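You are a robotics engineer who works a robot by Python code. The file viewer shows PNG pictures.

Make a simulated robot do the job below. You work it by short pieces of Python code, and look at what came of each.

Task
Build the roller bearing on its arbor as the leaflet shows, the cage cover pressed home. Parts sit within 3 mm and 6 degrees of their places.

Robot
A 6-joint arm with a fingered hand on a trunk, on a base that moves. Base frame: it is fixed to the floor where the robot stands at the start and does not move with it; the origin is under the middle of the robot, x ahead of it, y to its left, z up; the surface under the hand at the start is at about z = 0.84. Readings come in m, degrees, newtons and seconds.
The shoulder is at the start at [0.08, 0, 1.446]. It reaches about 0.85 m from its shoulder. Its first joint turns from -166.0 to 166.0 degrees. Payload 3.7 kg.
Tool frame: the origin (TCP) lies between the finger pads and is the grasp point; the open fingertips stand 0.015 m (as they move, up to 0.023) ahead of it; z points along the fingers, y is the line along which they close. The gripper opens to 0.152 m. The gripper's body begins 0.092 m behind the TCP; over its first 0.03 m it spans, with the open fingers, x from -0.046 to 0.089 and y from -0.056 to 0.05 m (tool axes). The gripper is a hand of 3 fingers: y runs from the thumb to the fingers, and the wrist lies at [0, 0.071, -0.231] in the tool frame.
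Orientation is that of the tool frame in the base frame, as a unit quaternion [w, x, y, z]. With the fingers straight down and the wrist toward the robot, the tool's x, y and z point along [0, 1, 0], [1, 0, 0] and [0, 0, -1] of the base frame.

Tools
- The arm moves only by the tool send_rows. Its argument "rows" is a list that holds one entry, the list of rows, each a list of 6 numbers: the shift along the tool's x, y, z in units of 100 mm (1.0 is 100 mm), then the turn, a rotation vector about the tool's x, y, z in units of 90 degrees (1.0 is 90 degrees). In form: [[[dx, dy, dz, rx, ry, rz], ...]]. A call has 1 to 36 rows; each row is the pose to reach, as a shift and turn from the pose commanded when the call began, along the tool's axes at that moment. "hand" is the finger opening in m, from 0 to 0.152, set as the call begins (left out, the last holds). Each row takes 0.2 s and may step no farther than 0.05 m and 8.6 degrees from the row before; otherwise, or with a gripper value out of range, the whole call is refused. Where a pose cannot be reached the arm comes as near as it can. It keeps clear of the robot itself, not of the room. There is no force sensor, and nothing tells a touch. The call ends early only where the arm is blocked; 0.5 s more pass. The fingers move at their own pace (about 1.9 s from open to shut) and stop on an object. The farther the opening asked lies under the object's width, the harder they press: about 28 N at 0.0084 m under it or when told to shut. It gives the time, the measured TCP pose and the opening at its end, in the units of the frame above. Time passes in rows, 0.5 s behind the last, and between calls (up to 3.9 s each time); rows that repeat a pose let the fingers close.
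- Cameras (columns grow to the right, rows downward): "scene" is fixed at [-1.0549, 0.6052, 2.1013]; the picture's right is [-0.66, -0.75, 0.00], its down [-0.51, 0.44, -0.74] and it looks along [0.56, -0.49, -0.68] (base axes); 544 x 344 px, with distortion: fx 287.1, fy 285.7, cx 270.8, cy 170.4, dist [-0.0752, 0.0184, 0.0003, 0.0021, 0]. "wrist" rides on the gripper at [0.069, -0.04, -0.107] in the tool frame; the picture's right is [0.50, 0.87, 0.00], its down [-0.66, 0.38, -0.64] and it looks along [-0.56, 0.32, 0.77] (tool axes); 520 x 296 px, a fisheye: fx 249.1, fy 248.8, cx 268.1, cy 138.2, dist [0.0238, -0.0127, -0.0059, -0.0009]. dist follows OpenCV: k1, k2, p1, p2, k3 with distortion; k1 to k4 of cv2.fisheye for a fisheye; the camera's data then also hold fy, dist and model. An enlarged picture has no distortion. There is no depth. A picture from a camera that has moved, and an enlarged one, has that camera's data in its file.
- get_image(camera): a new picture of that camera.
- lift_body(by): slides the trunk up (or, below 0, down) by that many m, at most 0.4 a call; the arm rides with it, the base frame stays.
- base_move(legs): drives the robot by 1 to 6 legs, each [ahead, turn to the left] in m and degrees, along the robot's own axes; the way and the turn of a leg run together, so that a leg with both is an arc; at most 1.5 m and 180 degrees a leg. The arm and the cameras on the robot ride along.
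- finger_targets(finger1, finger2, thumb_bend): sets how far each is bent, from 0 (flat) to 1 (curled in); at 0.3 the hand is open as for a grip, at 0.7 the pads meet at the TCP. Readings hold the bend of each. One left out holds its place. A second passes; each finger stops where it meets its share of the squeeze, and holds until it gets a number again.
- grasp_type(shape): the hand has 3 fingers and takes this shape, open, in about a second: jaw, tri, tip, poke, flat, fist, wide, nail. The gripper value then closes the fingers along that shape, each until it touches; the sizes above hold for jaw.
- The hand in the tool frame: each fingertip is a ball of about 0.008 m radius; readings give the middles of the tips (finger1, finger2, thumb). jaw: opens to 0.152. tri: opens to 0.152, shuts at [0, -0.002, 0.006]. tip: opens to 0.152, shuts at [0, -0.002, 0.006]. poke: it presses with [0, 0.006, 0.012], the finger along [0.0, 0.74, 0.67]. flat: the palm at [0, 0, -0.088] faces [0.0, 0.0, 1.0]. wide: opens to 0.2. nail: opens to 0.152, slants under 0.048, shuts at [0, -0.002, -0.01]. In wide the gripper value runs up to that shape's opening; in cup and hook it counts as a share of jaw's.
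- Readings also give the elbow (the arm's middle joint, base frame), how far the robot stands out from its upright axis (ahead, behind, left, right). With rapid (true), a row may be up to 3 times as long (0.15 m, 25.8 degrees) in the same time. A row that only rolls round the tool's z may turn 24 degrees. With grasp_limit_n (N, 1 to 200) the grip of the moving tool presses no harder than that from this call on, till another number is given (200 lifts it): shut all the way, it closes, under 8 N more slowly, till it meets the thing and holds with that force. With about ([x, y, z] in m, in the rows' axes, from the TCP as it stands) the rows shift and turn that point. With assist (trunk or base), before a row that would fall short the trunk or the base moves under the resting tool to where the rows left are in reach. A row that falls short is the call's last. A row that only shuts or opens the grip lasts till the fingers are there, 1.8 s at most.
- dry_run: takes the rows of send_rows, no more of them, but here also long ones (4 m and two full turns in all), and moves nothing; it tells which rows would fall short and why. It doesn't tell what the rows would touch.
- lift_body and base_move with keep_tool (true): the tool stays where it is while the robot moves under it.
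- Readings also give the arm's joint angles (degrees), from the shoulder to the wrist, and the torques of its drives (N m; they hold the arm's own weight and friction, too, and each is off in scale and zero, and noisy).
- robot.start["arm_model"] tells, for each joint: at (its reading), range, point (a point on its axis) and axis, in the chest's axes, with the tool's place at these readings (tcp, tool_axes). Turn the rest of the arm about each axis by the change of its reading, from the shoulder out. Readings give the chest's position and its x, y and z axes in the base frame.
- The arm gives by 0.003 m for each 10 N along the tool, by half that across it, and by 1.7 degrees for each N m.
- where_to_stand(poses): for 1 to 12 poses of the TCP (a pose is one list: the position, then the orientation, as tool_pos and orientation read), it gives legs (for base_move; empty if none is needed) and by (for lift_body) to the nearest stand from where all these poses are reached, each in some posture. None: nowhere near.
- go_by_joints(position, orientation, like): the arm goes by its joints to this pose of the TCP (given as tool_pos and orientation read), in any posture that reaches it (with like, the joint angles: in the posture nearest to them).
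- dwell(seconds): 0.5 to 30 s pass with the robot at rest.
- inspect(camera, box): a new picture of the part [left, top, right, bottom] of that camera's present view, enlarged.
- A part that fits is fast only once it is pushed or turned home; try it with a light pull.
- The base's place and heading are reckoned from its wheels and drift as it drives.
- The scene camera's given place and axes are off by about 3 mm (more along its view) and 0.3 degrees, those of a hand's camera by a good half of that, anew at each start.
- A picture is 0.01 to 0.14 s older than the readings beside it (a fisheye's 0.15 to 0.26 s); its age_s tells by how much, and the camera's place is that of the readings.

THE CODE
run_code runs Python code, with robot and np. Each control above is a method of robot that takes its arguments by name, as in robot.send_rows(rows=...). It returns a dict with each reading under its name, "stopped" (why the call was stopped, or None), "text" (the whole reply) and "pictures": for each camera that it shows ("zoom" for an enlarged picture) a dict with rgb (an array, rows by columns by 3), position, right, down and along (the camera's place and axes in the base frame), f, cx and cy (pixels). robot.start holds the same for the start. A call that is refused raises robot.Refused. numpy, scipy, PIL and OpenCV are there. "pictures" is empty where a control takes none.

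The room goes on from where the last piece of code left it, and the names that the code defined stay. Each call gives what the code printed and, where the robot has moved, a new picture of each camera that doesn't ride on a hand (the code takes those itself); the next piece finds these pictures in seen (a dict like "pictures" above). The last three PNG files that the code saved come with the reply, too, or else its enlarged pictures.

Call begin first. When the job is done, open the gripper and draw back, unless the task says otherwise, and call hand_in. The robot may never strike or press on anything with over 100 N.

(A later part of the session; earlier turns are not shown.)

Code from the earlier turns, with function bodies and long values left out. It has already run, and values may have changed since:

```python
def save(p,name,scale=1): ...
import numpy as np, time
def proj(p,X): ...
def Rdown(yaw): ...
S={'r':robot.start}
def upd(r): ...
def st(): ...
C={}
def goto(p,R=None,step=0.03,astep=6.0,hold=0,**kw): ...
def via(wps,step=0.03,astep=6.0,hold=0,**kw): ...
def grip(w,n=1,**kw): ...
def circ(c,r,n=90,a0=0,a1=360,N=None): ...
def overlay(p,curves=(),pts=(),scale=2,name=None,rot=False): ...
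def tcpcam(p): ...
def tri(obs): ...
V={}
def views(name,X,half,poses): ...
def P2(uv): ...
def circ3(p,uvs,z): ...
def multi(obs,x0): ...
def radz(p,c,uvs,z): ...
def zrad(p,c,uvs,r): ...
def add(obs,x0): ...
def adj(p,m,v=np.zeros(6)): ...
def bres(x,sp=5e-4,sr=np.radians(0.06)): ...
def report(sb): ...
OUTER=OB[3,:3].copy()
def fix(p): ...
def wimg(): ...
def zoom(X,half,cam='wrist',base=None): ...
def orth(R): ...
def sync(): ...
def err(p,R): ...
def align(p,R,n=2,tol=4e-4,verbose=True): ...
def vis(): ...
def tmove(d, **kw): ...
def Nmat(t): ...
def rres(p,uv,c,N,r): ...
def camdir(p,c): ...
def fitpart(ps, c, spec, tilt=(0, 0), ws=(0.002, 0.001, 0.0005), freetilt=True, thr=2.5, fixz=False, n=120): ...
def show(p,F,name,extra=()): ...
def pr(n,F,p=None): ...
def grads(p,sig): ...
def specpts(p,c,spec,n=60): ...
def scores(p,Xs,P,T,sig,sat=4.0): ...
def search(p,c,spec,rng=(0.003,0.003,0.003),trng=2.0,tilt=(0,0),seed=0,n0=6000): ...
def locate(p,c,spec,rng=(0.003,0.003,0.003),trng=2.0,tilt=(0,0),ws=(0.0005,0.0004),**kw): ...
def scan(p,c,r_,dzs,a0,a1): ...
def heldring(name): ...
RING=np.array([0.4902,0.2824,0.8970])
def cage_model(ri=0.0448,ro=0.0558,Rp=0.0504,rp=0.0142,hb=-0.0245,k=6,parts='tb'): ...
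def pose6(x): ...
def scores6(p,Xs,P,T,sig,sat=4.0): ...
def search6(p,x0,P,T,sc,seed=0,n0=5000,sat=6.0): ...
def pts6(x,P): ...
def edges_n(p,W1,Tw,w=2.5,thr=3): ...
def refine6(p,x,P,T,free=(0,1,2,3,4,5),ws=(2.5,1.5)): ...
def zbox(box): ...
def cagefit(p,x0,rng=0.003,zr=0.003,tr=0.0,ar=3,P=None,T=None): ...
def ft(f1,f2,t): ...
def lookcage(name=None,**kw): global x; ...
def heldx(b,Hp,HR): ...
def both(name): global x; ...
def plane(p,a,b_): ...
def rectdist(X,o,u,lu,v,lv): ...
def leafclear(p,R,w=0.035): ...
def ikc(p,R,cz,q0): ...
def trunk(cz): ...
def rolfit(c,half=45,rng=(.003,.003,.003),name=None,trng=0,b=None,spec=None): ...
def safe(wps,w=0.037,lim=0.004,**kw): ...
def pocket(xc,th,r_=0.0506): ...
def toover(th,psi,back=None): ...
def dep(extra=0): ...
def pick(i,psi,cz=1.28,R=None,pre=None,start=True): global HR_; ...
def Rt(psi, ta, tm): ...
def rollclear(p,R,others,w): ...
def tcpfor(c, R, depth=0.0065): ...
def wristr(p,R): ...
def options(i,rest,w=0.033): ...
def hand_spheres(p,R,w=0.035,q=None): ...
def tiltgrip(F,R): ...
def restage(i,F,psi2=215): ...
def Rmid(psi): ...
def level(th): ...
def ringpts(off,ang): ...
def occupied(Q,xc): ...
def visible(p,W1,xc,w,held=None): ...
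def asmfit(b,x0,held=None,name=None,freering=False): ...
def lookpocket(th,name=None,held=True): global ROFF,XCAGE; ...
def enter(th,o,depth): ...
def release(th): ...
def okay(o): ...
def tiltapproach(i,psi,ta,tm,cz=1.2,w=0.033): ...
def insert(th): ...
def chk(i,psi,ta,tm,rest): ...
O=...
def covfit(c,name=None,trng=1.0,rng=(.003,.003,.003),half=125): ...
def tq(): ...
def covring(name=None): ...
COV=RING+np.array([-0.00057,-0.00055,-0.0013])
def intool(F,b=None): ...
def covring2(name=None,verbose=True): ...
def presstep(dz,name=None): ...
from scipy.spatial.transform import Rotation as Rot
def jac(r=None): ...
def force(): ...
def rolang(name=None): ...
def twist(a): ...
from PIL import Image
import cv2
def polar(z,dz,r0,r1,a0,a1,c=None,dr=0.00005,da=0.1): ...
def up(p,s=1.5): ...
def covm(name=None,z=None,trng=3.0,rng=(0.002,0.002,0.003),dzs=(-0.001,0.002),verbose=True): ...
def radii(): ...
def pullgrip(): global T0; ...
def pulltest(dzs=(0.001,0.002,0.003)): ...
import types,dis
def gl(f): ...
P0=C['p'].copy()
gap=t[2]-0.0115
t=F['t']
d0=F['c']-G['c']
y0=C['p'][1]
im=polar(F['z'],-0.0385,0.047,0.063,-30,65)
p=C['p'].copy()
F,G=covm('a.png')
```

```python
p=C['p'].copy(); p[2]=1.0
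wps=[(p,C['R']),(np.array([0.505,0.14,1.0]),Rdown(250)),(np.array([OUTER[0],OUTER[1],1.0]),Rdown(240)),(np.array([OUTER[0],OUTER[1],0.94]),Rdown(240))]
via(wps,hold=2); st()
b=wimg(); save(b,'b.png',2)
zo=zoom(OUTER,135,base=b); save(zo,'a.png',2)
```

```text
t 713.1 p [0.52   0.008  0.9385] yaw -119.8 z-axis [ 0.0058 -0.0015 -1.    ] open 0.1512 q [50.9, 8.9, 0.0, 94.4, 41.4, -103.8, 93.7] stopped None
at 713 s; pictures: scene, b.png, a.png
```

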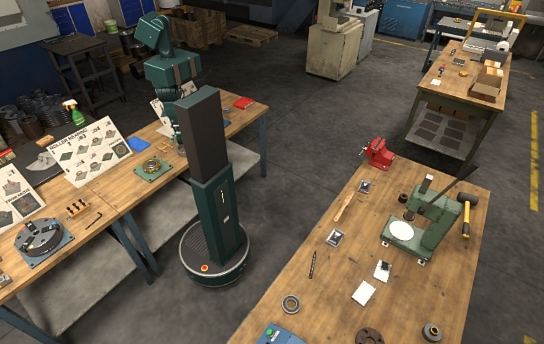

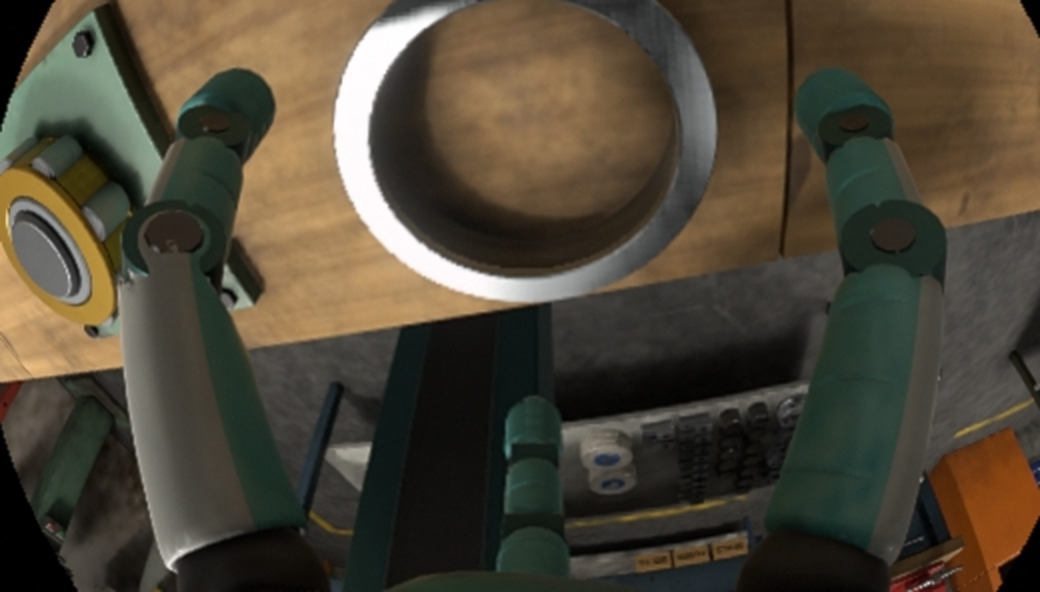

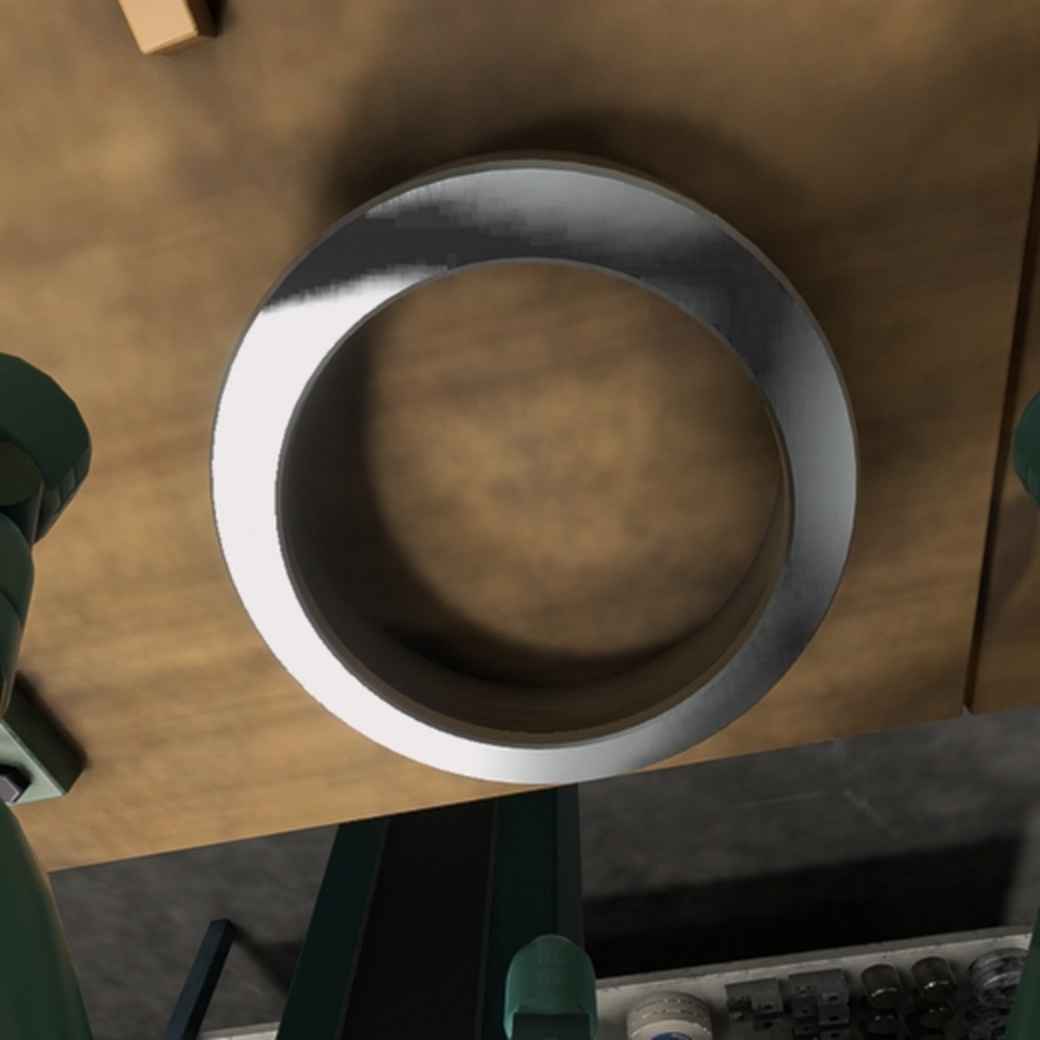

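```python
from scipy.optimize import least_squares
from scipy.ndimage import map_coordinates, gaussian_filter1d
def edgepts(z,c,r,sign,N=np.eye(3),w=0.0012,a0=0,a1=360,da=2.0,minb=70,ming=12):
    # sign +1: brighter inside (smaller r); -1: brighter outside
    g=z['rgb'].astype(float).mean(2); out=[]
    rr=np.arange(r-w,r+w,0.00004)
    for a in np.radians(np.arange(a0,a1,da)):
        u=N@np.array([np.cos(a),np.sin(a),0]); uv=proj(z,c+rr[:,None]*u)
        if uv.min()<2 or uv.max()>g.shape[0]-3: continue
        pr_=map_coordinates(g,[uv[:,1],uv[:,0]],order=1)
        dg=-sign*gaussian_filter1d(pr_,2.0,order=1); k=np.argmax(dg)
        if k<3 or k>len(rr)-4: continue
        L=np.linalg.norm(uv[1]-uv[0]); n=max(2,int(2.0/L))
        hi=pr_[max(0,k-n)] if sign>0 else pr_[min(len(rr)-1,k+n)]
        lo=pr_[min(len(rr)-1,k+n)] if sign>0 else pr_[max(0,k-n)]
        if hi<minb or hi-lo<ming: continue
        out.append(uv[k])
    return np.array(out).reshape(-1,2)
def rays(z,uv):
    D=z['along'][None]+((uv[:,0]-z['cx'])/z['f'])[:,None]*z['right'][None]+((uv[:,1]-z['cy'])/z['f'])[:,None]*z['down'][None]
    return D
def outfit(z,c,ro,ri,freeri=True,tilt=False,it=3,verbose=False):
    x=np.r_[c,ri,0,0]
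    for k in range(it):
        N=Rot.from_rotvec([x[4],x[5],0]).as_matrix(); w=(0.003,0.0012,0.0007)[min(k,2)]
        Eo=edgepts(z,x[:3],ro,+1,N,w); Ei=edgepts(z,x[:3],x[3],-1,N,w)
        Do,Di=rays(z,Eo),rays(z,Ei); P=np.array(z['position'])
        def res(y):
            n=Rot.from_rotvec([y[4],y[5],0]).as_matrix()[:,2]; o=[]
            for D,r in ((Do,ro),(Di,y[3])):
                s=((y[:3]-P)@n)/(D@n); X=P+s[:,None]*D; o.append((np.linalg.norm(X-y[:3],axis=1)-r)*1000)
            o.append([(y[3]-ri)*(0 if freeri else 1e6),y[4]*(1 if tilt else 1e4),y[5]*(1 if tilt else 1e4)])
            return np.concatenate(o)
        so=least_squares(res,x,loss='cauchy',f_scale=0.12,x_scale=[1e-3]*4+[1e-2]*2); x=so.x
    e=so.fun[:-3]; N=Rot.from_rotvec([x[4],x[5],0]).as_matrix()
    return dict(c=x[:3],ri=x[3],N=N,err=np.median(np.abs(e)),n=int((np.abs(e)<0.25).sum()),curves=[circ(x[:3],ro,N=N),circ(x[:3],x[3],N=N)],z=z)
SP_OUT=[(0.0707,0,0,360,0),(0.0578,0,0,360,0)]
def outloc(z,c,ro=0.0707,ri=0.0578,rng=(0.004,0.004,0.004),**kw):
    L=locate(z,c,[(ro,0,0,360,0),(ri,0,0,360,0)],rng=rng,trng=kw.pop('trng',0.0))
    return outfit(z,L['c'],ro,ri,**kw)
O=outloc(zo,OUTER); print(O['c'],O['ri'],O['err'],O['n']); overlay(zo,O['curves'],name='a.png')
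views=[zo]
for psi,zz_ in [(240,0.915),(210,0.915),(180,0.915),(180,0.96),(180,1.02),(210,1.02),(245,1.02),(255,0.96),(255,0.915)]:
    goto(np.array([OUTER[0],OUTER[1],zz_]),Rdown(psi),step=0.02,hold=3)
    b=wimg(); views.append(zoom(OUTER,135 if zz_>0.93 else 145,base=b))
st()
```

```text
Traceback (most recent call last):
  File "code141", line 41, in <module>
    O=outloc(zo,OUTER); print(O['c'],O['ri'],O['err'],O['n']); overlay(zo,O['curves'],name='a.png')
  File "code141", line 39, in outloc
    L=locate(z,c,[(ro,0,0,360,0),(ri,0,0,360,0)],rng=rng,trng=kw.pop('trng',0.0))
  File "code31", line 38, in locate
    F=fitpart(p,x[:3],spec,tilt=x[3:],ws=ws,freetilt=trng>0,fixz=rng[2]==0,**kw); F['score']=s; return F
  File "code30", line 18, in fitpart
    uv=edgepts(p,x[:3]+N[:,2]*dz,r_,w,sign=sg,n=max(6,int(n*(a1-a0)/360)),a0=a+a0,a1=a+a1,N=N,thr=thr)
TypeError: edgepts() got multiple values for argument 'sign'
at 713 s; pictures: none, as the robot has not moved
```

```python
mine={'edgepts','rays','outfit','outloc','SP_OUT','views','O','zo','wps'}
for n_,f_ in list(globals().items()):
    if isinstance(f_,types.FunctionType) and f_.__code__.co_filename.startswith('code'):
        u=gl(f_)&mine
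        if u: print(n_,f_.__code__.co_filename,u)
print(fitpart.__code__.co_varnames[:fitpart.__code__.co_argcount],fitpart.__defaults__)
import gc
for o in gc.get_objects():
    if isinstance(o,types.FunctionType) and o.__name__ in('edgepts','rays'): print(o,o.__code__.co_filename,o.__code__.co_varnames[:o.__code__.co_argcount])
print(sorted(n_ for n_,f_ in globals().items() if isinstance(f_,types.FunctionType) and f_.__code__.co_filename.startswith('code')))
```

```text
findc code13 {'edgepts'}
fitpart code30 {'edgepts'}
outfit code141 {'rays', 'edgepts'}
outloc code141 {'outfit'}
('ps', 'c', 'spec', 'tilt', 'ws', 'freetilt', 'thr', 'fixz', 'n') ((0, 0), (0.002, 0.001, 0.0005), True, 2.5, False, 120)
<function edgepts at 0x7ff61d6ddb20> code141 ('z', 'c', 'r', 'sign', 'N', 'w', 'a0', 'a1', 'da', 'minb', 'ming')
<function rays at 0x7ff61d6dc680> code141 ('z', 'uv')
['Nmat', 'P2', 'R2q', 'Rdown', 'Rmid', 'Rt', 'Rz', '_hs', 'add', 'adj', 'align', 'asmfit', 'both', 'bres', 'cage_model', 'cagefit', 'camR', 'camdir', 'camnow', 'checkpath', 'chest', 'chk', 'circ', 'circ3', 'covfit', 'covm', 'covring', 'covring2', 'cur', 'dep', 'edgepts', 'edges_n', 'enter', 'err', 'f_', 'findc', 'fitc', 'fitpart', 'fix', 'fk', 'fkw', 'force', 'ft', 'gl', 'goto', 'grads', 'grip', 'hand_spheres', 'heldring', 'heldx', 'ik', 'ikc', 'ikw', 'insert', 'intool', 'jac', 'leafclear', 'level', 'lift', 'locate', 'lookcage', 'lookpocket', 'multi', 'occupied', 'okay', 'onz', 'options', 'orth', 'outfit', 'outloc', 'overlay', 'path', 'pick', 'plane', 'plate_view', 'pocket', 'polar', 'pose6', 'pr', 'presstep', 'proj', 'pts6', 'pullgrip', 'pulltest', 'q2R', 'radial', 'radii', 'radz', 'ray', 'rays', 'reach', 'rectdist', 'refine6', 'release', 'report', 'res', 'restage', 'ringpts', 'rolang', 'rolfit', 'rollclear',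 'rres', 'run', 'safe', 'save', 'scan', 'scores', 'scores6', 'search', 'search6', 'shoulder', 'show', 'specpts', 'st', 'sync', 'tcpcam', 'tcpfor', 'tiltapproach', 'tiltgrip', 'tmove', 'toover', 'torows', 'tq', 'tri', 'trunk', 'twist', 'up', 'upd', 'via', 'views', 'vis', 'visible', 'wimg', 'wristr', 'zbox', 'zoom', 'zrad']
at 713 s; pictures: none, as the robot has not moved
```

```python
faceedge=edgepts
def edgepts(p,c,r,w,sign=0,n=120,a0=0,a1=360,N=None,thr=2.5):
    N=np.eye(3) if N is None else N
    if '_g' not in p: p['_g']=[cv2.GaussianBlur(p['rgb'][...,k].astype(np.float32),(0,0),0.7) for k in range(3)]
    out=[]; H,W=p['rgb'].shape[:2]
    for a in np.radians(np.linspace(a0,a1,n,endpoint=(a1-a0)<359)):
        u=N@np.array([np.cos(a),np.sin(a),0]); e=proj(p,np.array([c+(r-w)*u,c+(r+w)*u]))
        L=np.linalg.norm(e[1]-e[0])
        if not np.isfinite(L) or L<1e-6: continue
        ext=1.5/L; s=np.arange(-ext,1+ext,0.25/L); uv=e[0]+s[:,None]*(e[1]-e[0])
        if uv.min()<1 or uv[:,0].max()>W-2 or uv[:,1].max()>H-2: continue
        dg=np.array([np.gradient(map_coordinates(g,[uv[:,1],uv[:,0]],order=1))*4 for g in p['_g']])
        m=np.sqrt((dg**2).mean(0)) if sign==0 else -sign*dg.mean(0)
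        m=gaussian_filter1d(m,1.5); k=np.argmax(m)
        if m[k]<thr or s[k]<0 or s[k]>1: continue
        out.append(uv[k])
    return np.array(out).reshape(-1,2)
import textwrap
_of=outfit
def outfit(z,c,ro,ri,freeri=True,tilt=False,it=3,N0=None):
    x=np.r_[c,ri,(Rot.from_matrix(N0).as_rotvec()[:2] if N0 is not None else [0,0])]; x00=x.copy()
    for k in range(it):
        N=Rot.from_rotvec([x[4],x[5],0]).as_matrix(); w=(0.0016,0.001,0.0006)[min(k,2)]
        Eo=faceedge(z,x[:3],ro,+1,N,w); Ei=faceedge(z,x[:3],x[3],-1,N,w)
        Do,Di=rays(z,Eo),rays(z,Ei); P=np.array(z['position'])
        def res_(y):
            n=Rot.from_rotvec([y[4],y[5],0]).as_matrix()[:,2]; o=[]
            for D,r in ((Do,ro),(Di,y[3])):
                s=((y[:3]-P)@n)/(D@n); X=P+s[:,None]*D; o.append((np.linalg.norm(X-y[:3],axis=1)-r)*1000)
            o.append([(y[3]-ri)*(0 if freeri else 1e6),(y[4]-x00[4])*(1 if tilt else 1e4),(y[5]-x00[5])*(1 if tilt else 1e4)])
            return np.concatenate(o)
        so=least_squares(res_,x,loss='cauchy',f_scale=0.12,x_scale=[1e-3]*4+[1e-2]*2); x=so.x
    e=so.fun[:-3]; N=Rot.from_rotvec([x[4],x[5],0]).as_matrix()
    return dict(c=x[:3],ri=x[3],N=N,err=np.median(np.abs(e)),n=int((np.abs(e)<0.25).sum()),curves=[circ(x[:3],ro,N=N),circ(x[:3],x[3],N=N)],z=z)
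_=covm(z=F['z'])
O=outloc(zo,OUTER); print(O['c'],O['ri'],O['err'],O['n']); overlay(zo,O['curves'],name='a.png')
OV=[zo]
for psi,zz_ in [(240,0.915),(210,0.915),(180,0.915),(180,0.96),(180,1.02),(210,1.02),(245,1.02),(255,0.96),(255,0.915)]:
    goto(np.array([OUTER[0],OUTER[1],zz_]),Rdown(psi),step=0.02,hold=3)
    b=wimg(); OV.append(zoom(OUTER,135 if zz_>0.93 else 145,base=b))
st()
```

```text
d [-0.07  0.09 -1.57] normal [0.003 0.008 1.   ] s 0.96 1.00 in tool [0. 0. 0.]
[0.52   0.0107 0.8832] 0.057786508246464495 0.07608882918472282 228
Traceback (most recent call last):
  File "code143", line 39, in <module>
    goto(np.array([OUTER[0],OUTER[1],zz_]),Rdown(psi),step=0.02,hold=3)
    ~~~~^^^^^^^^^^^^^^^^^^^^^^^^^^^^^^^^^^^^^^^^^^^^^^^^^^^^^^^^^^^^^^^
  File "code10", line 45, in goto
    return run(ps,**kw)
  File "code10", line 34, in run
    if not ok: raise RuntimeError('unreachable %s'%(info,))
               ^^^^^^^^^^^^^^^^^^^^^^^^^^^^^^^^^^^^^^^^^^^^
RuntimeError: unreachable (4, array([0.5182, 0.0113, 1.02  ]), array([  51.,   11.,    0.,  110.,   45., -115.,  108.]), np.float64(0.019464763650720356))
at 722 s; pictures: scene, a.png
```

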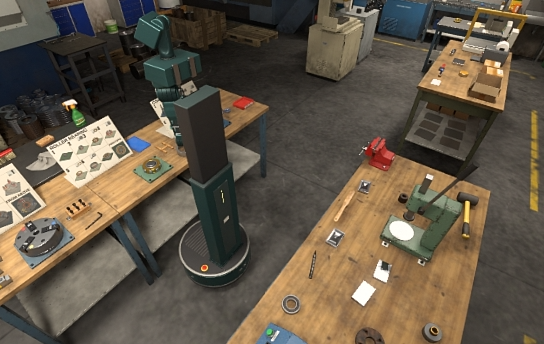

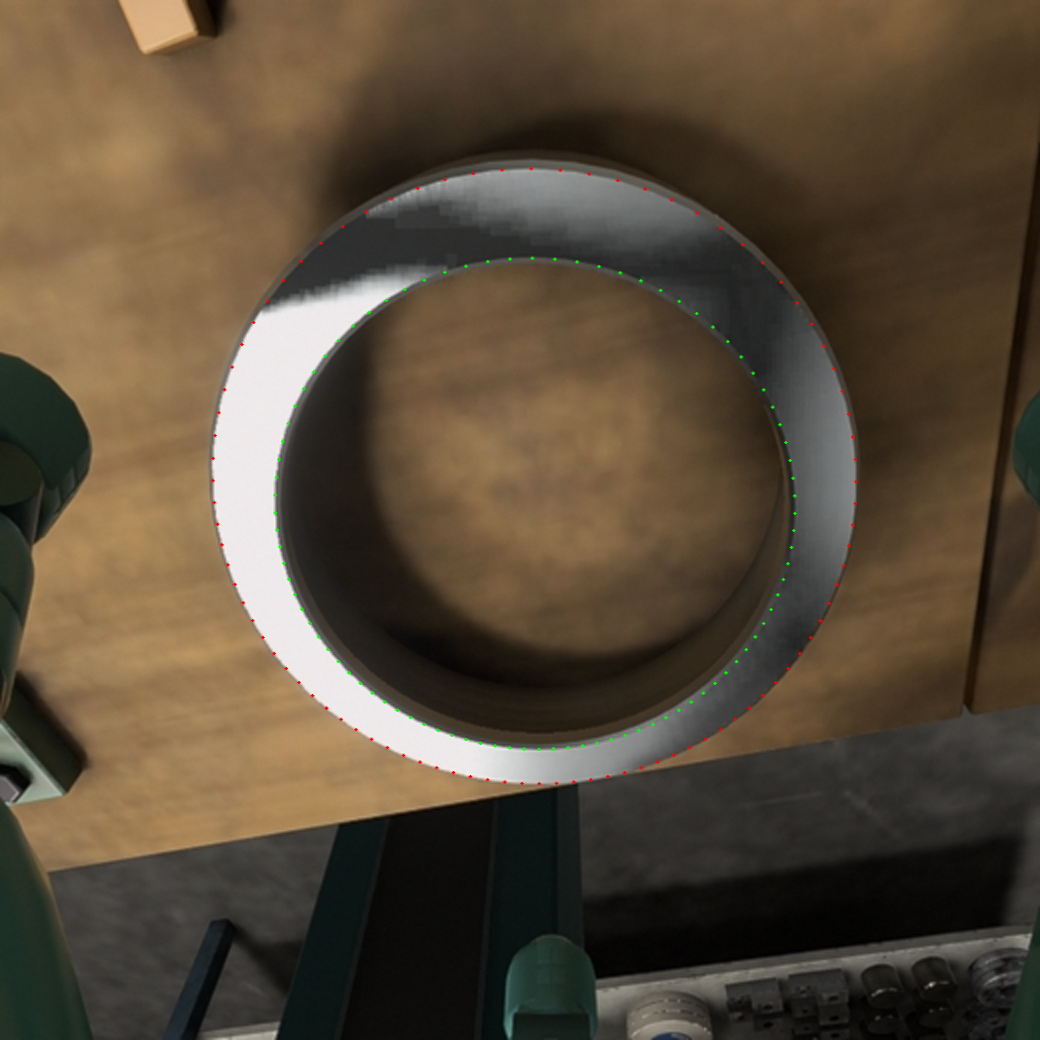

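```python
for psi,zz_ in [(225,0.99),(245,0.955),(255,0.915)]:
    goto(np.array([OUTER[0],OUTER[1],zz_]),Rdown(psi),step=0.02,hold=3)
    b=wimg(); OV.append(zoom(OUTER,135 if zz_>0.93 else 145,base=b))
st()
Os=[outloc(z_,np.array([0.5195,0.011,0.8835])) for z_ in OV]
Pc=np.array([z_['position'] for z_ in OV]); Vv=np.array([o['c'] for o in Os])-Pc
for o,v_ in zip(Os,Vv): print(np.round(o['c']*1000,2),round(o['ri']*1000,2),round(o['err'],3),o['n'],np.round(v_*1000))
Am=np.zeros((3*len(OV),4)); bm=np.zeros(3*len(OV))
for i in range(len(OV)):
    Am[3*i:3*i+3,:3]=np.eye(3); Am[3*i:3*i+3,3]=-Vv[i]; bm[3*i:3*i+3]=Pc[i]
sol,rs,_,_=np.linalg.lstsq(Am,bm,rcond=None); sig=np.sqrt(rs[0]/(len(bm)-4)); cov=np.linalg.inv(Am.T@Am)*sig**2
print(sol,'sig',sig,'scale sd',np.sqrt(cov[3,3]),'ro',70.7*sol[3],'ri',np.median([o['ri'] for o in Os])*1000*sol[3])
save(OV[-1],'a.png',2)
```

```text
t 725.7 p [0.5168 0.0093 0.9147] yaw -104.8 z-axis [ 0.0057 -0.0028 -1.    ] open 0.1512 q [50.4, 11.3, 0.0, 86.1, 39.4, -108.8, 78.5] stopped None
[520.    10.65 883.16] 57.79 0.074 228 [ -80.    3. -163.]
[520.16  11.08 883.43] 57.79 0.082 234 [ -80.    3. -138.]
[521.31  11.16 882.92] 57.75 0.078 259 [ -68.   42. -139.]
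[520.54  10.4  882.55] 57.84 0.041 262 [ -39.   71. -139.]
[519.94  11.14 882.93] 57.76 0.078 317 [ -39.   69. -187.]
[519.4   11.44 882.69] 57.71 0.079 338 [ -41.   69. -244.]
[521.73  11.28 883.5 ] 57.75 0.079 349 [ -68.   40. -245.]
[520.88  10.78 883.69] 57.75 0.071 298 [ -77.   22. -215.]
[520.45  12.31 883.87] 57.79 0.066 266 [ -77.   -6. -179.]
[522.24  12.33 883.16] 57.82 0.043 293 [ -74.  -18. -140.]
[0.5203 0.0114 0.8821 1.0062] sig 0.0006536282085299873 scale sd 0.0038089766368176524 ro 71.13980505917392 ri 58.13077296474486
at 726 s; pictures: scene, a.png
```

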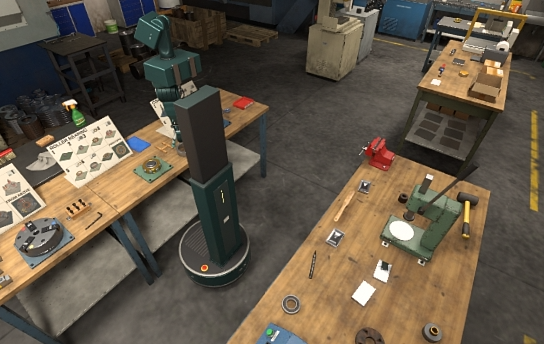

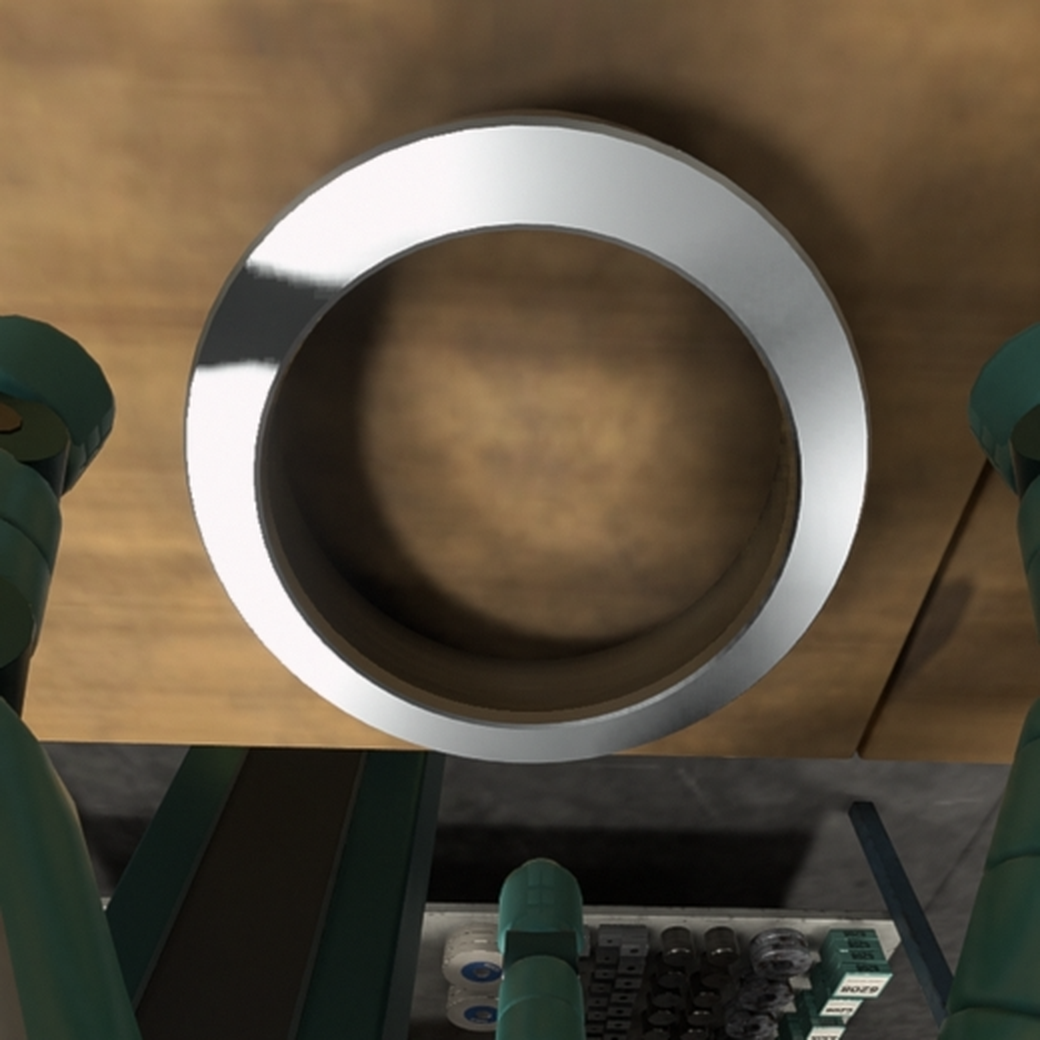

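```python
OUTER=np.array([0.5203,0.0114,0.8825]); RO,RI=0.071,0.058
goto(np.array([OUTER[0],OUTER[1],0.925]),Rdown(235),step=0.02,hold=1)
upd(robot.grasp_type(shape='wide'))
grip(0.172,2,grasp_limit_n=200); print(radii(),np.array(S['r']['fingertips'])[:,2],S['r']['shape'])
def outm(c,name=None,half=145,**kw):
    b=wimg(); z=zoom(c,half,base=b); O=outloc(z,c,RO,RI,freeri=False,**kw); O['t']=b['tR'].T@(O['c']-b['tp']); O['b']=b
    print('outer',np.round(O['c']*1000,2),'n',np.round(O['N'][:,2],4),'err %.3f n %d'%(O['err'],O['n']),'in tool',np.round(O['t']*1000,2))
    if name: overlay(z,O['curves'],name=name)
    return O
goto(np.array([OUTER[0],OUTER[1],0.903]),step=0.01,hold=2)
O=outm(OUTER,'a.png'); save(O['b'],'b.png',2)
```

```text
[92.2 92.3 93.2] [0.001  0.0011 0.0008] wide
outer [521.07  11.01 881.48] n [0. 0. 1.] err 0.081 n 229 in tool [-1.02  0.56 21.82]
at 730 s; pictures: scene, a.png, b.png
```

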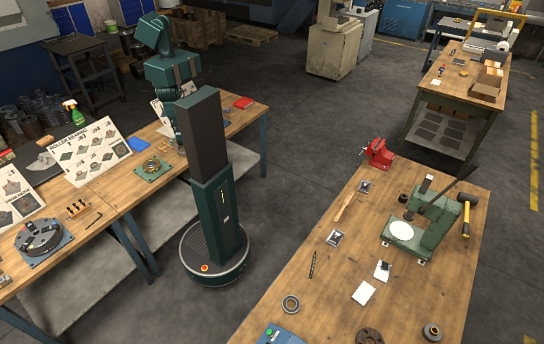

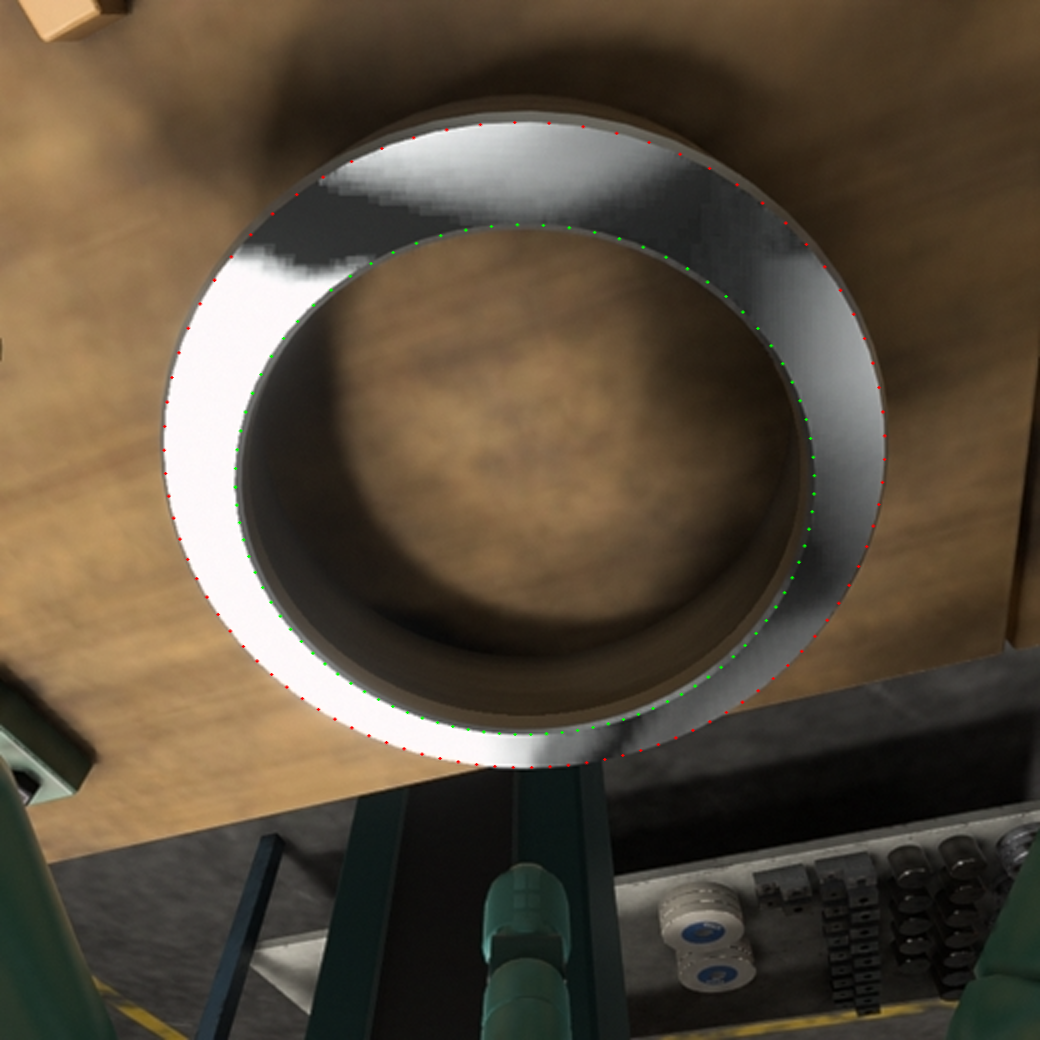

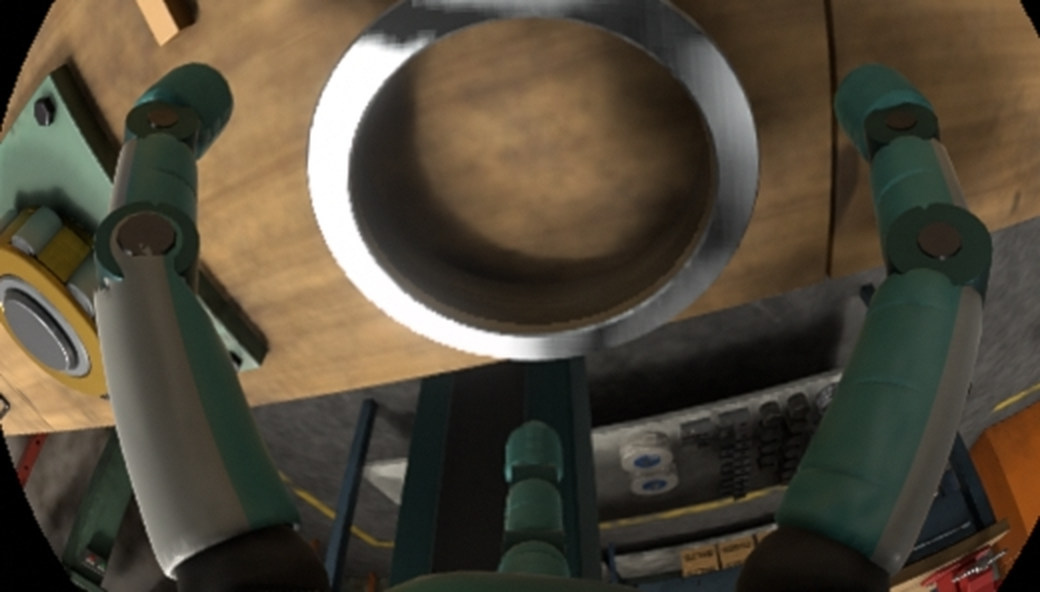

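```python
t=O['t']; tmove([t[0],t[1],0])
p=C['p'].copy(); p[2]-=t[2]+0.015; goto(p,step=0.008,hold=2)
O=outm(OUTER,half=165); t=O['t']; tmove([t[0],t[1],0]); goto(C['p'].copy(),hold=1)
O=outm(OUTER,half=165); T0=np.array(S['r']['joint torques'])
grip(0.152,2); print(radii(),np.array(S['r']['fingertips'])[:,2])
grip(0.128,4); print(radii(),np.array(S['r']['fingertips'])[:,2],S['r']['opening'],np.round(force(),1))
O=outm(OUTER,'a.png',half=165,tilt=True); save(O['b'],'b.png',2)
```

```text
outer [520.55  10.87 882.58] n [0. 0. 1.] err 0.082 n 225 in tool [  0.03  -0.4  -16.13]
outer [520.6   10.7  883.57] n [0. 0. 1.] err 0.086 n 217 in tool [ -0.08  -0.18 -16.77]
[84.  85.  83.9] [0.0058 0.0053 0.0061]
[76.  78.2 77. ] [0.0081 0.0069 0.008 ] 0.1437 [ 0.1 -1.6 -2.8]
outer [521.24  11.18 881.24] n [0.0024 0.0028 1.    ] err 0.078 n 219 in tool [  0.04  -0.   -16.07]
at 736 s; pictures: scene, a.png, b.png
```

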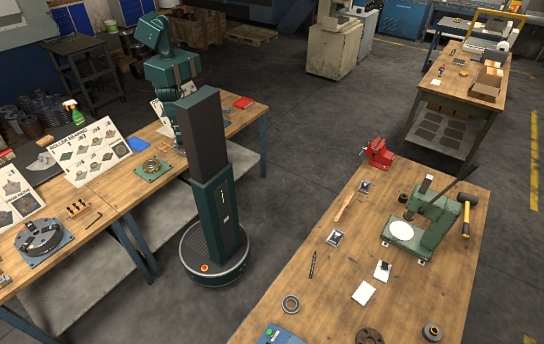

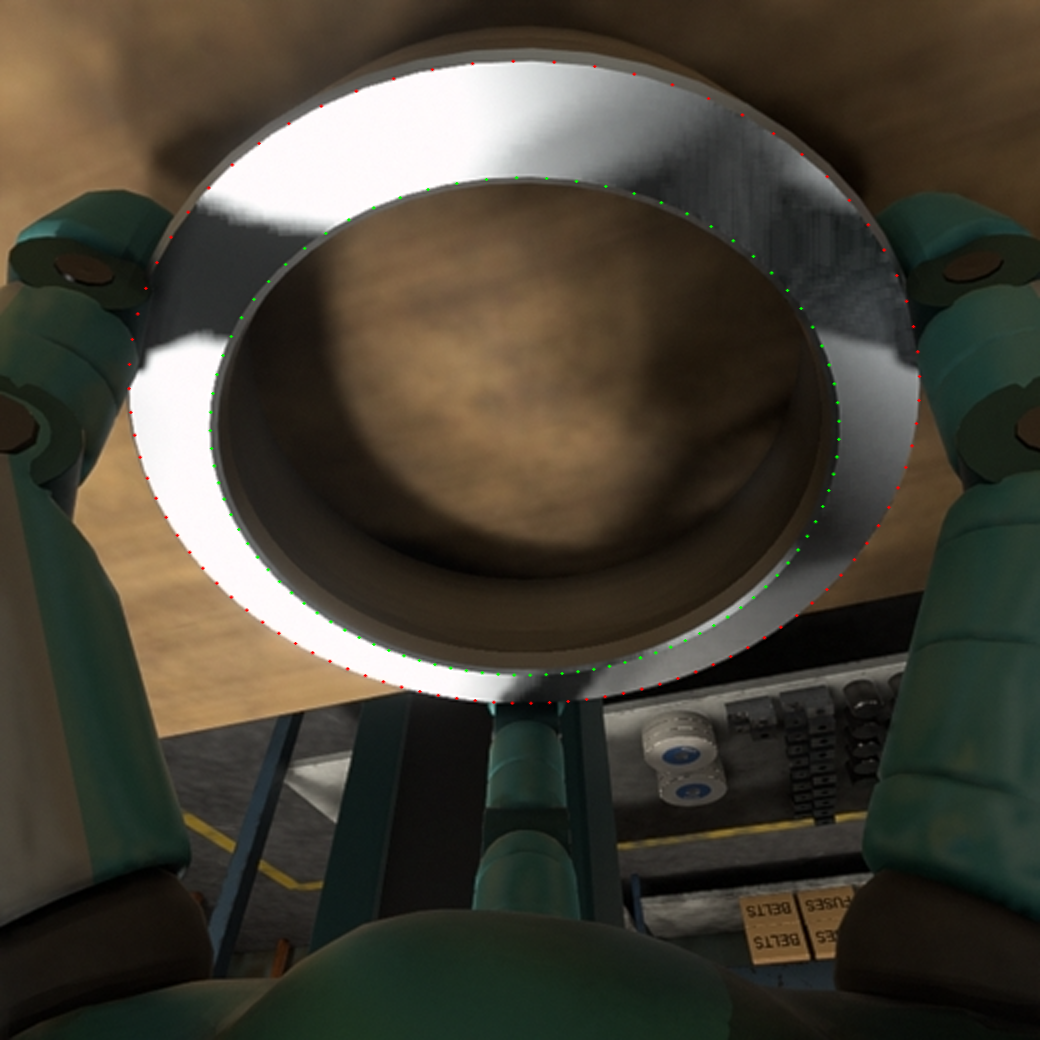

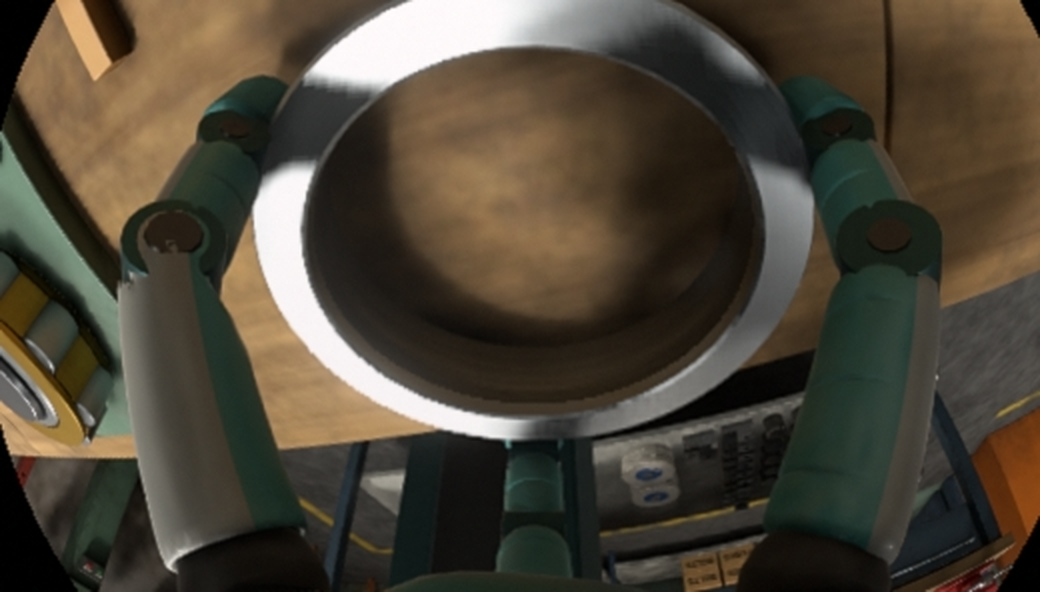

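```python
def heldc(): 
    r=S['r']; return np.array(r['tool_pos'])+C['R']@HO
HO=O['t'].copy(); print(np.round(O['b']['tR'].T@O['N'][:,2],4))
p=C['p'].copy(); p[2]+=0.012; goto(p,step=0.003,hold=2); print(np.round(force(),1),S['r']['tool_pos'],S['r']['opening'])
O=outm(heldc(),'a.png',half=165,tilt=True); print(np.round(O['b']['tR'].T@O['N'][:,2],4))
upd(robot.dwell(seconds=2.0))
O=outm(heldc(),'a.png',half=165,tilt=True); print(np.round(O['b']['tR'].T@O['N'][:,2],4))
```

```text
[ 0.0046 -0.0023 -1.    ]
[-2.9  0.8 17.2] [0.5185, 0.0101, 0.8785] 0.1437
outer [519.55  10.42 894.21] n [0.0057 0.0013 1.    ] err 0.078 n 213 in tool [  0.05  -0.   -15.58]
[ 0.0048 -0.0019 -1.    ]
outer [519.59  10.4  894.04] n [ 0.006  -0.0003  1.    ] err 0.078 n 218 in tool [  0.1   0.  -15.5]
[ 0.0059 -0.0008 -1.    ]
at 740 s; pictures: scene, a.png
```

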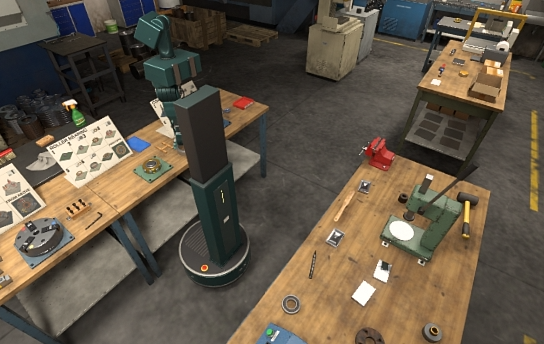

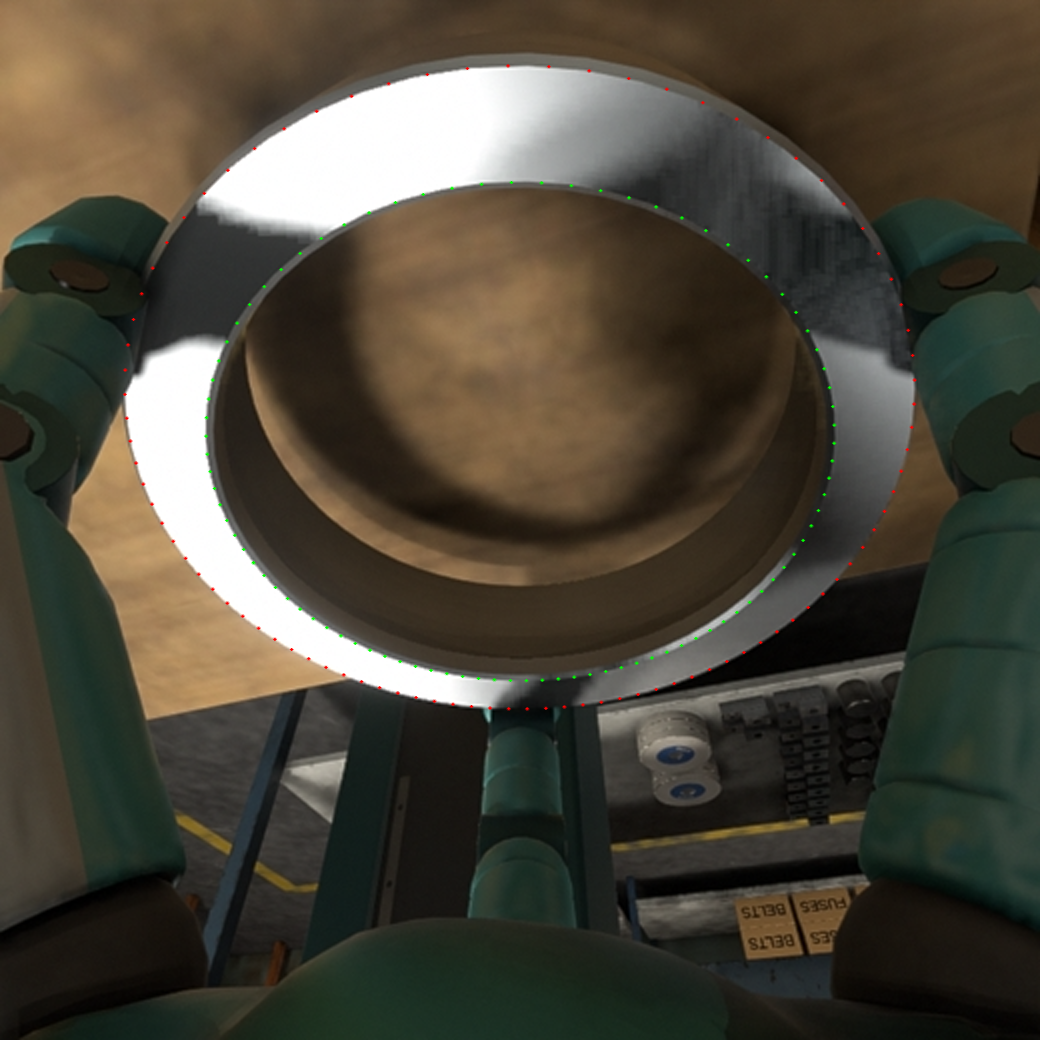

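```python
z=O['z']; N=O['N']; c=O['c']; P=np.array(z['position']); ca=np.degrees(np.arctan2(*(P-c)[1::-1]))
x=np.array([0.063,-0.037])
for w in (0.003,0.0015,0.001):
    E=faceedge(z,c+N[:,2]*x[1],x[0],+1,N,w,a0=ca+95,a1=ca+265,da=1.5,minb=50,ming=8); D=rays(z,E)
    def rb(y):
        n=N[:,2]; cc_=c+n*y[1]; s=((cc_-P)@n)/(D@n); return (np.linalg.norm(P+s[:,None]*D-cc_,axis=1)-y[0])*1000
    so=least_squares(rb,x,loss='cauchy',f_scale=0.15,x_scale=1e-3); x=so.x; print(x*1000,len(E),np.median(np.abs(so.fun)))
overlay(z,[circ(c+N[:,2]*x[1],x[0],N=N)],name='a.png')
HO=O['t'].copy()
p=C['p'].copy(); p[2]=0.955; goto(p,step=0.010,hold=1)
wps=[(np.array([0.505,0.14,0.957]),Rdown(245)),(np.array([RING[0],RING[1],0.955]),Rdown(255))]
via(wps,step=0.018,astep=3,hold=3); st()
O=outm(heldc(),'b.png',half=165,tilt=True); print(np.round(O['b']['tR'].T@O['N'][:,2],4))
```

```text
[ 63.5719 -37.0208] 98 0.0733053666506292
[ 63.5384 -36.9861] 98 0.06824470820396278
[ 63.5468 -36.9958] 99 0.07874315926645337
t 746.4 p [0.4896 0.2828 0.9531] yaw -104.8 z-axis [-0.004   0.0005 -1.    ] open 0.1437 q [2.2, -2.9, 0.0, 111.8, 34.8, -88.2, 123.0] stopped None
outer [489.81 282.7  967.85] n [ 0.0105 -0.003   0.9999] err 0.059 n 236 in tool [  0.21   0.1  -15.33]
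[ 0.0069  0.0013 -1.    ]
at 746 s; pictures: scene, a.png, b.png
```

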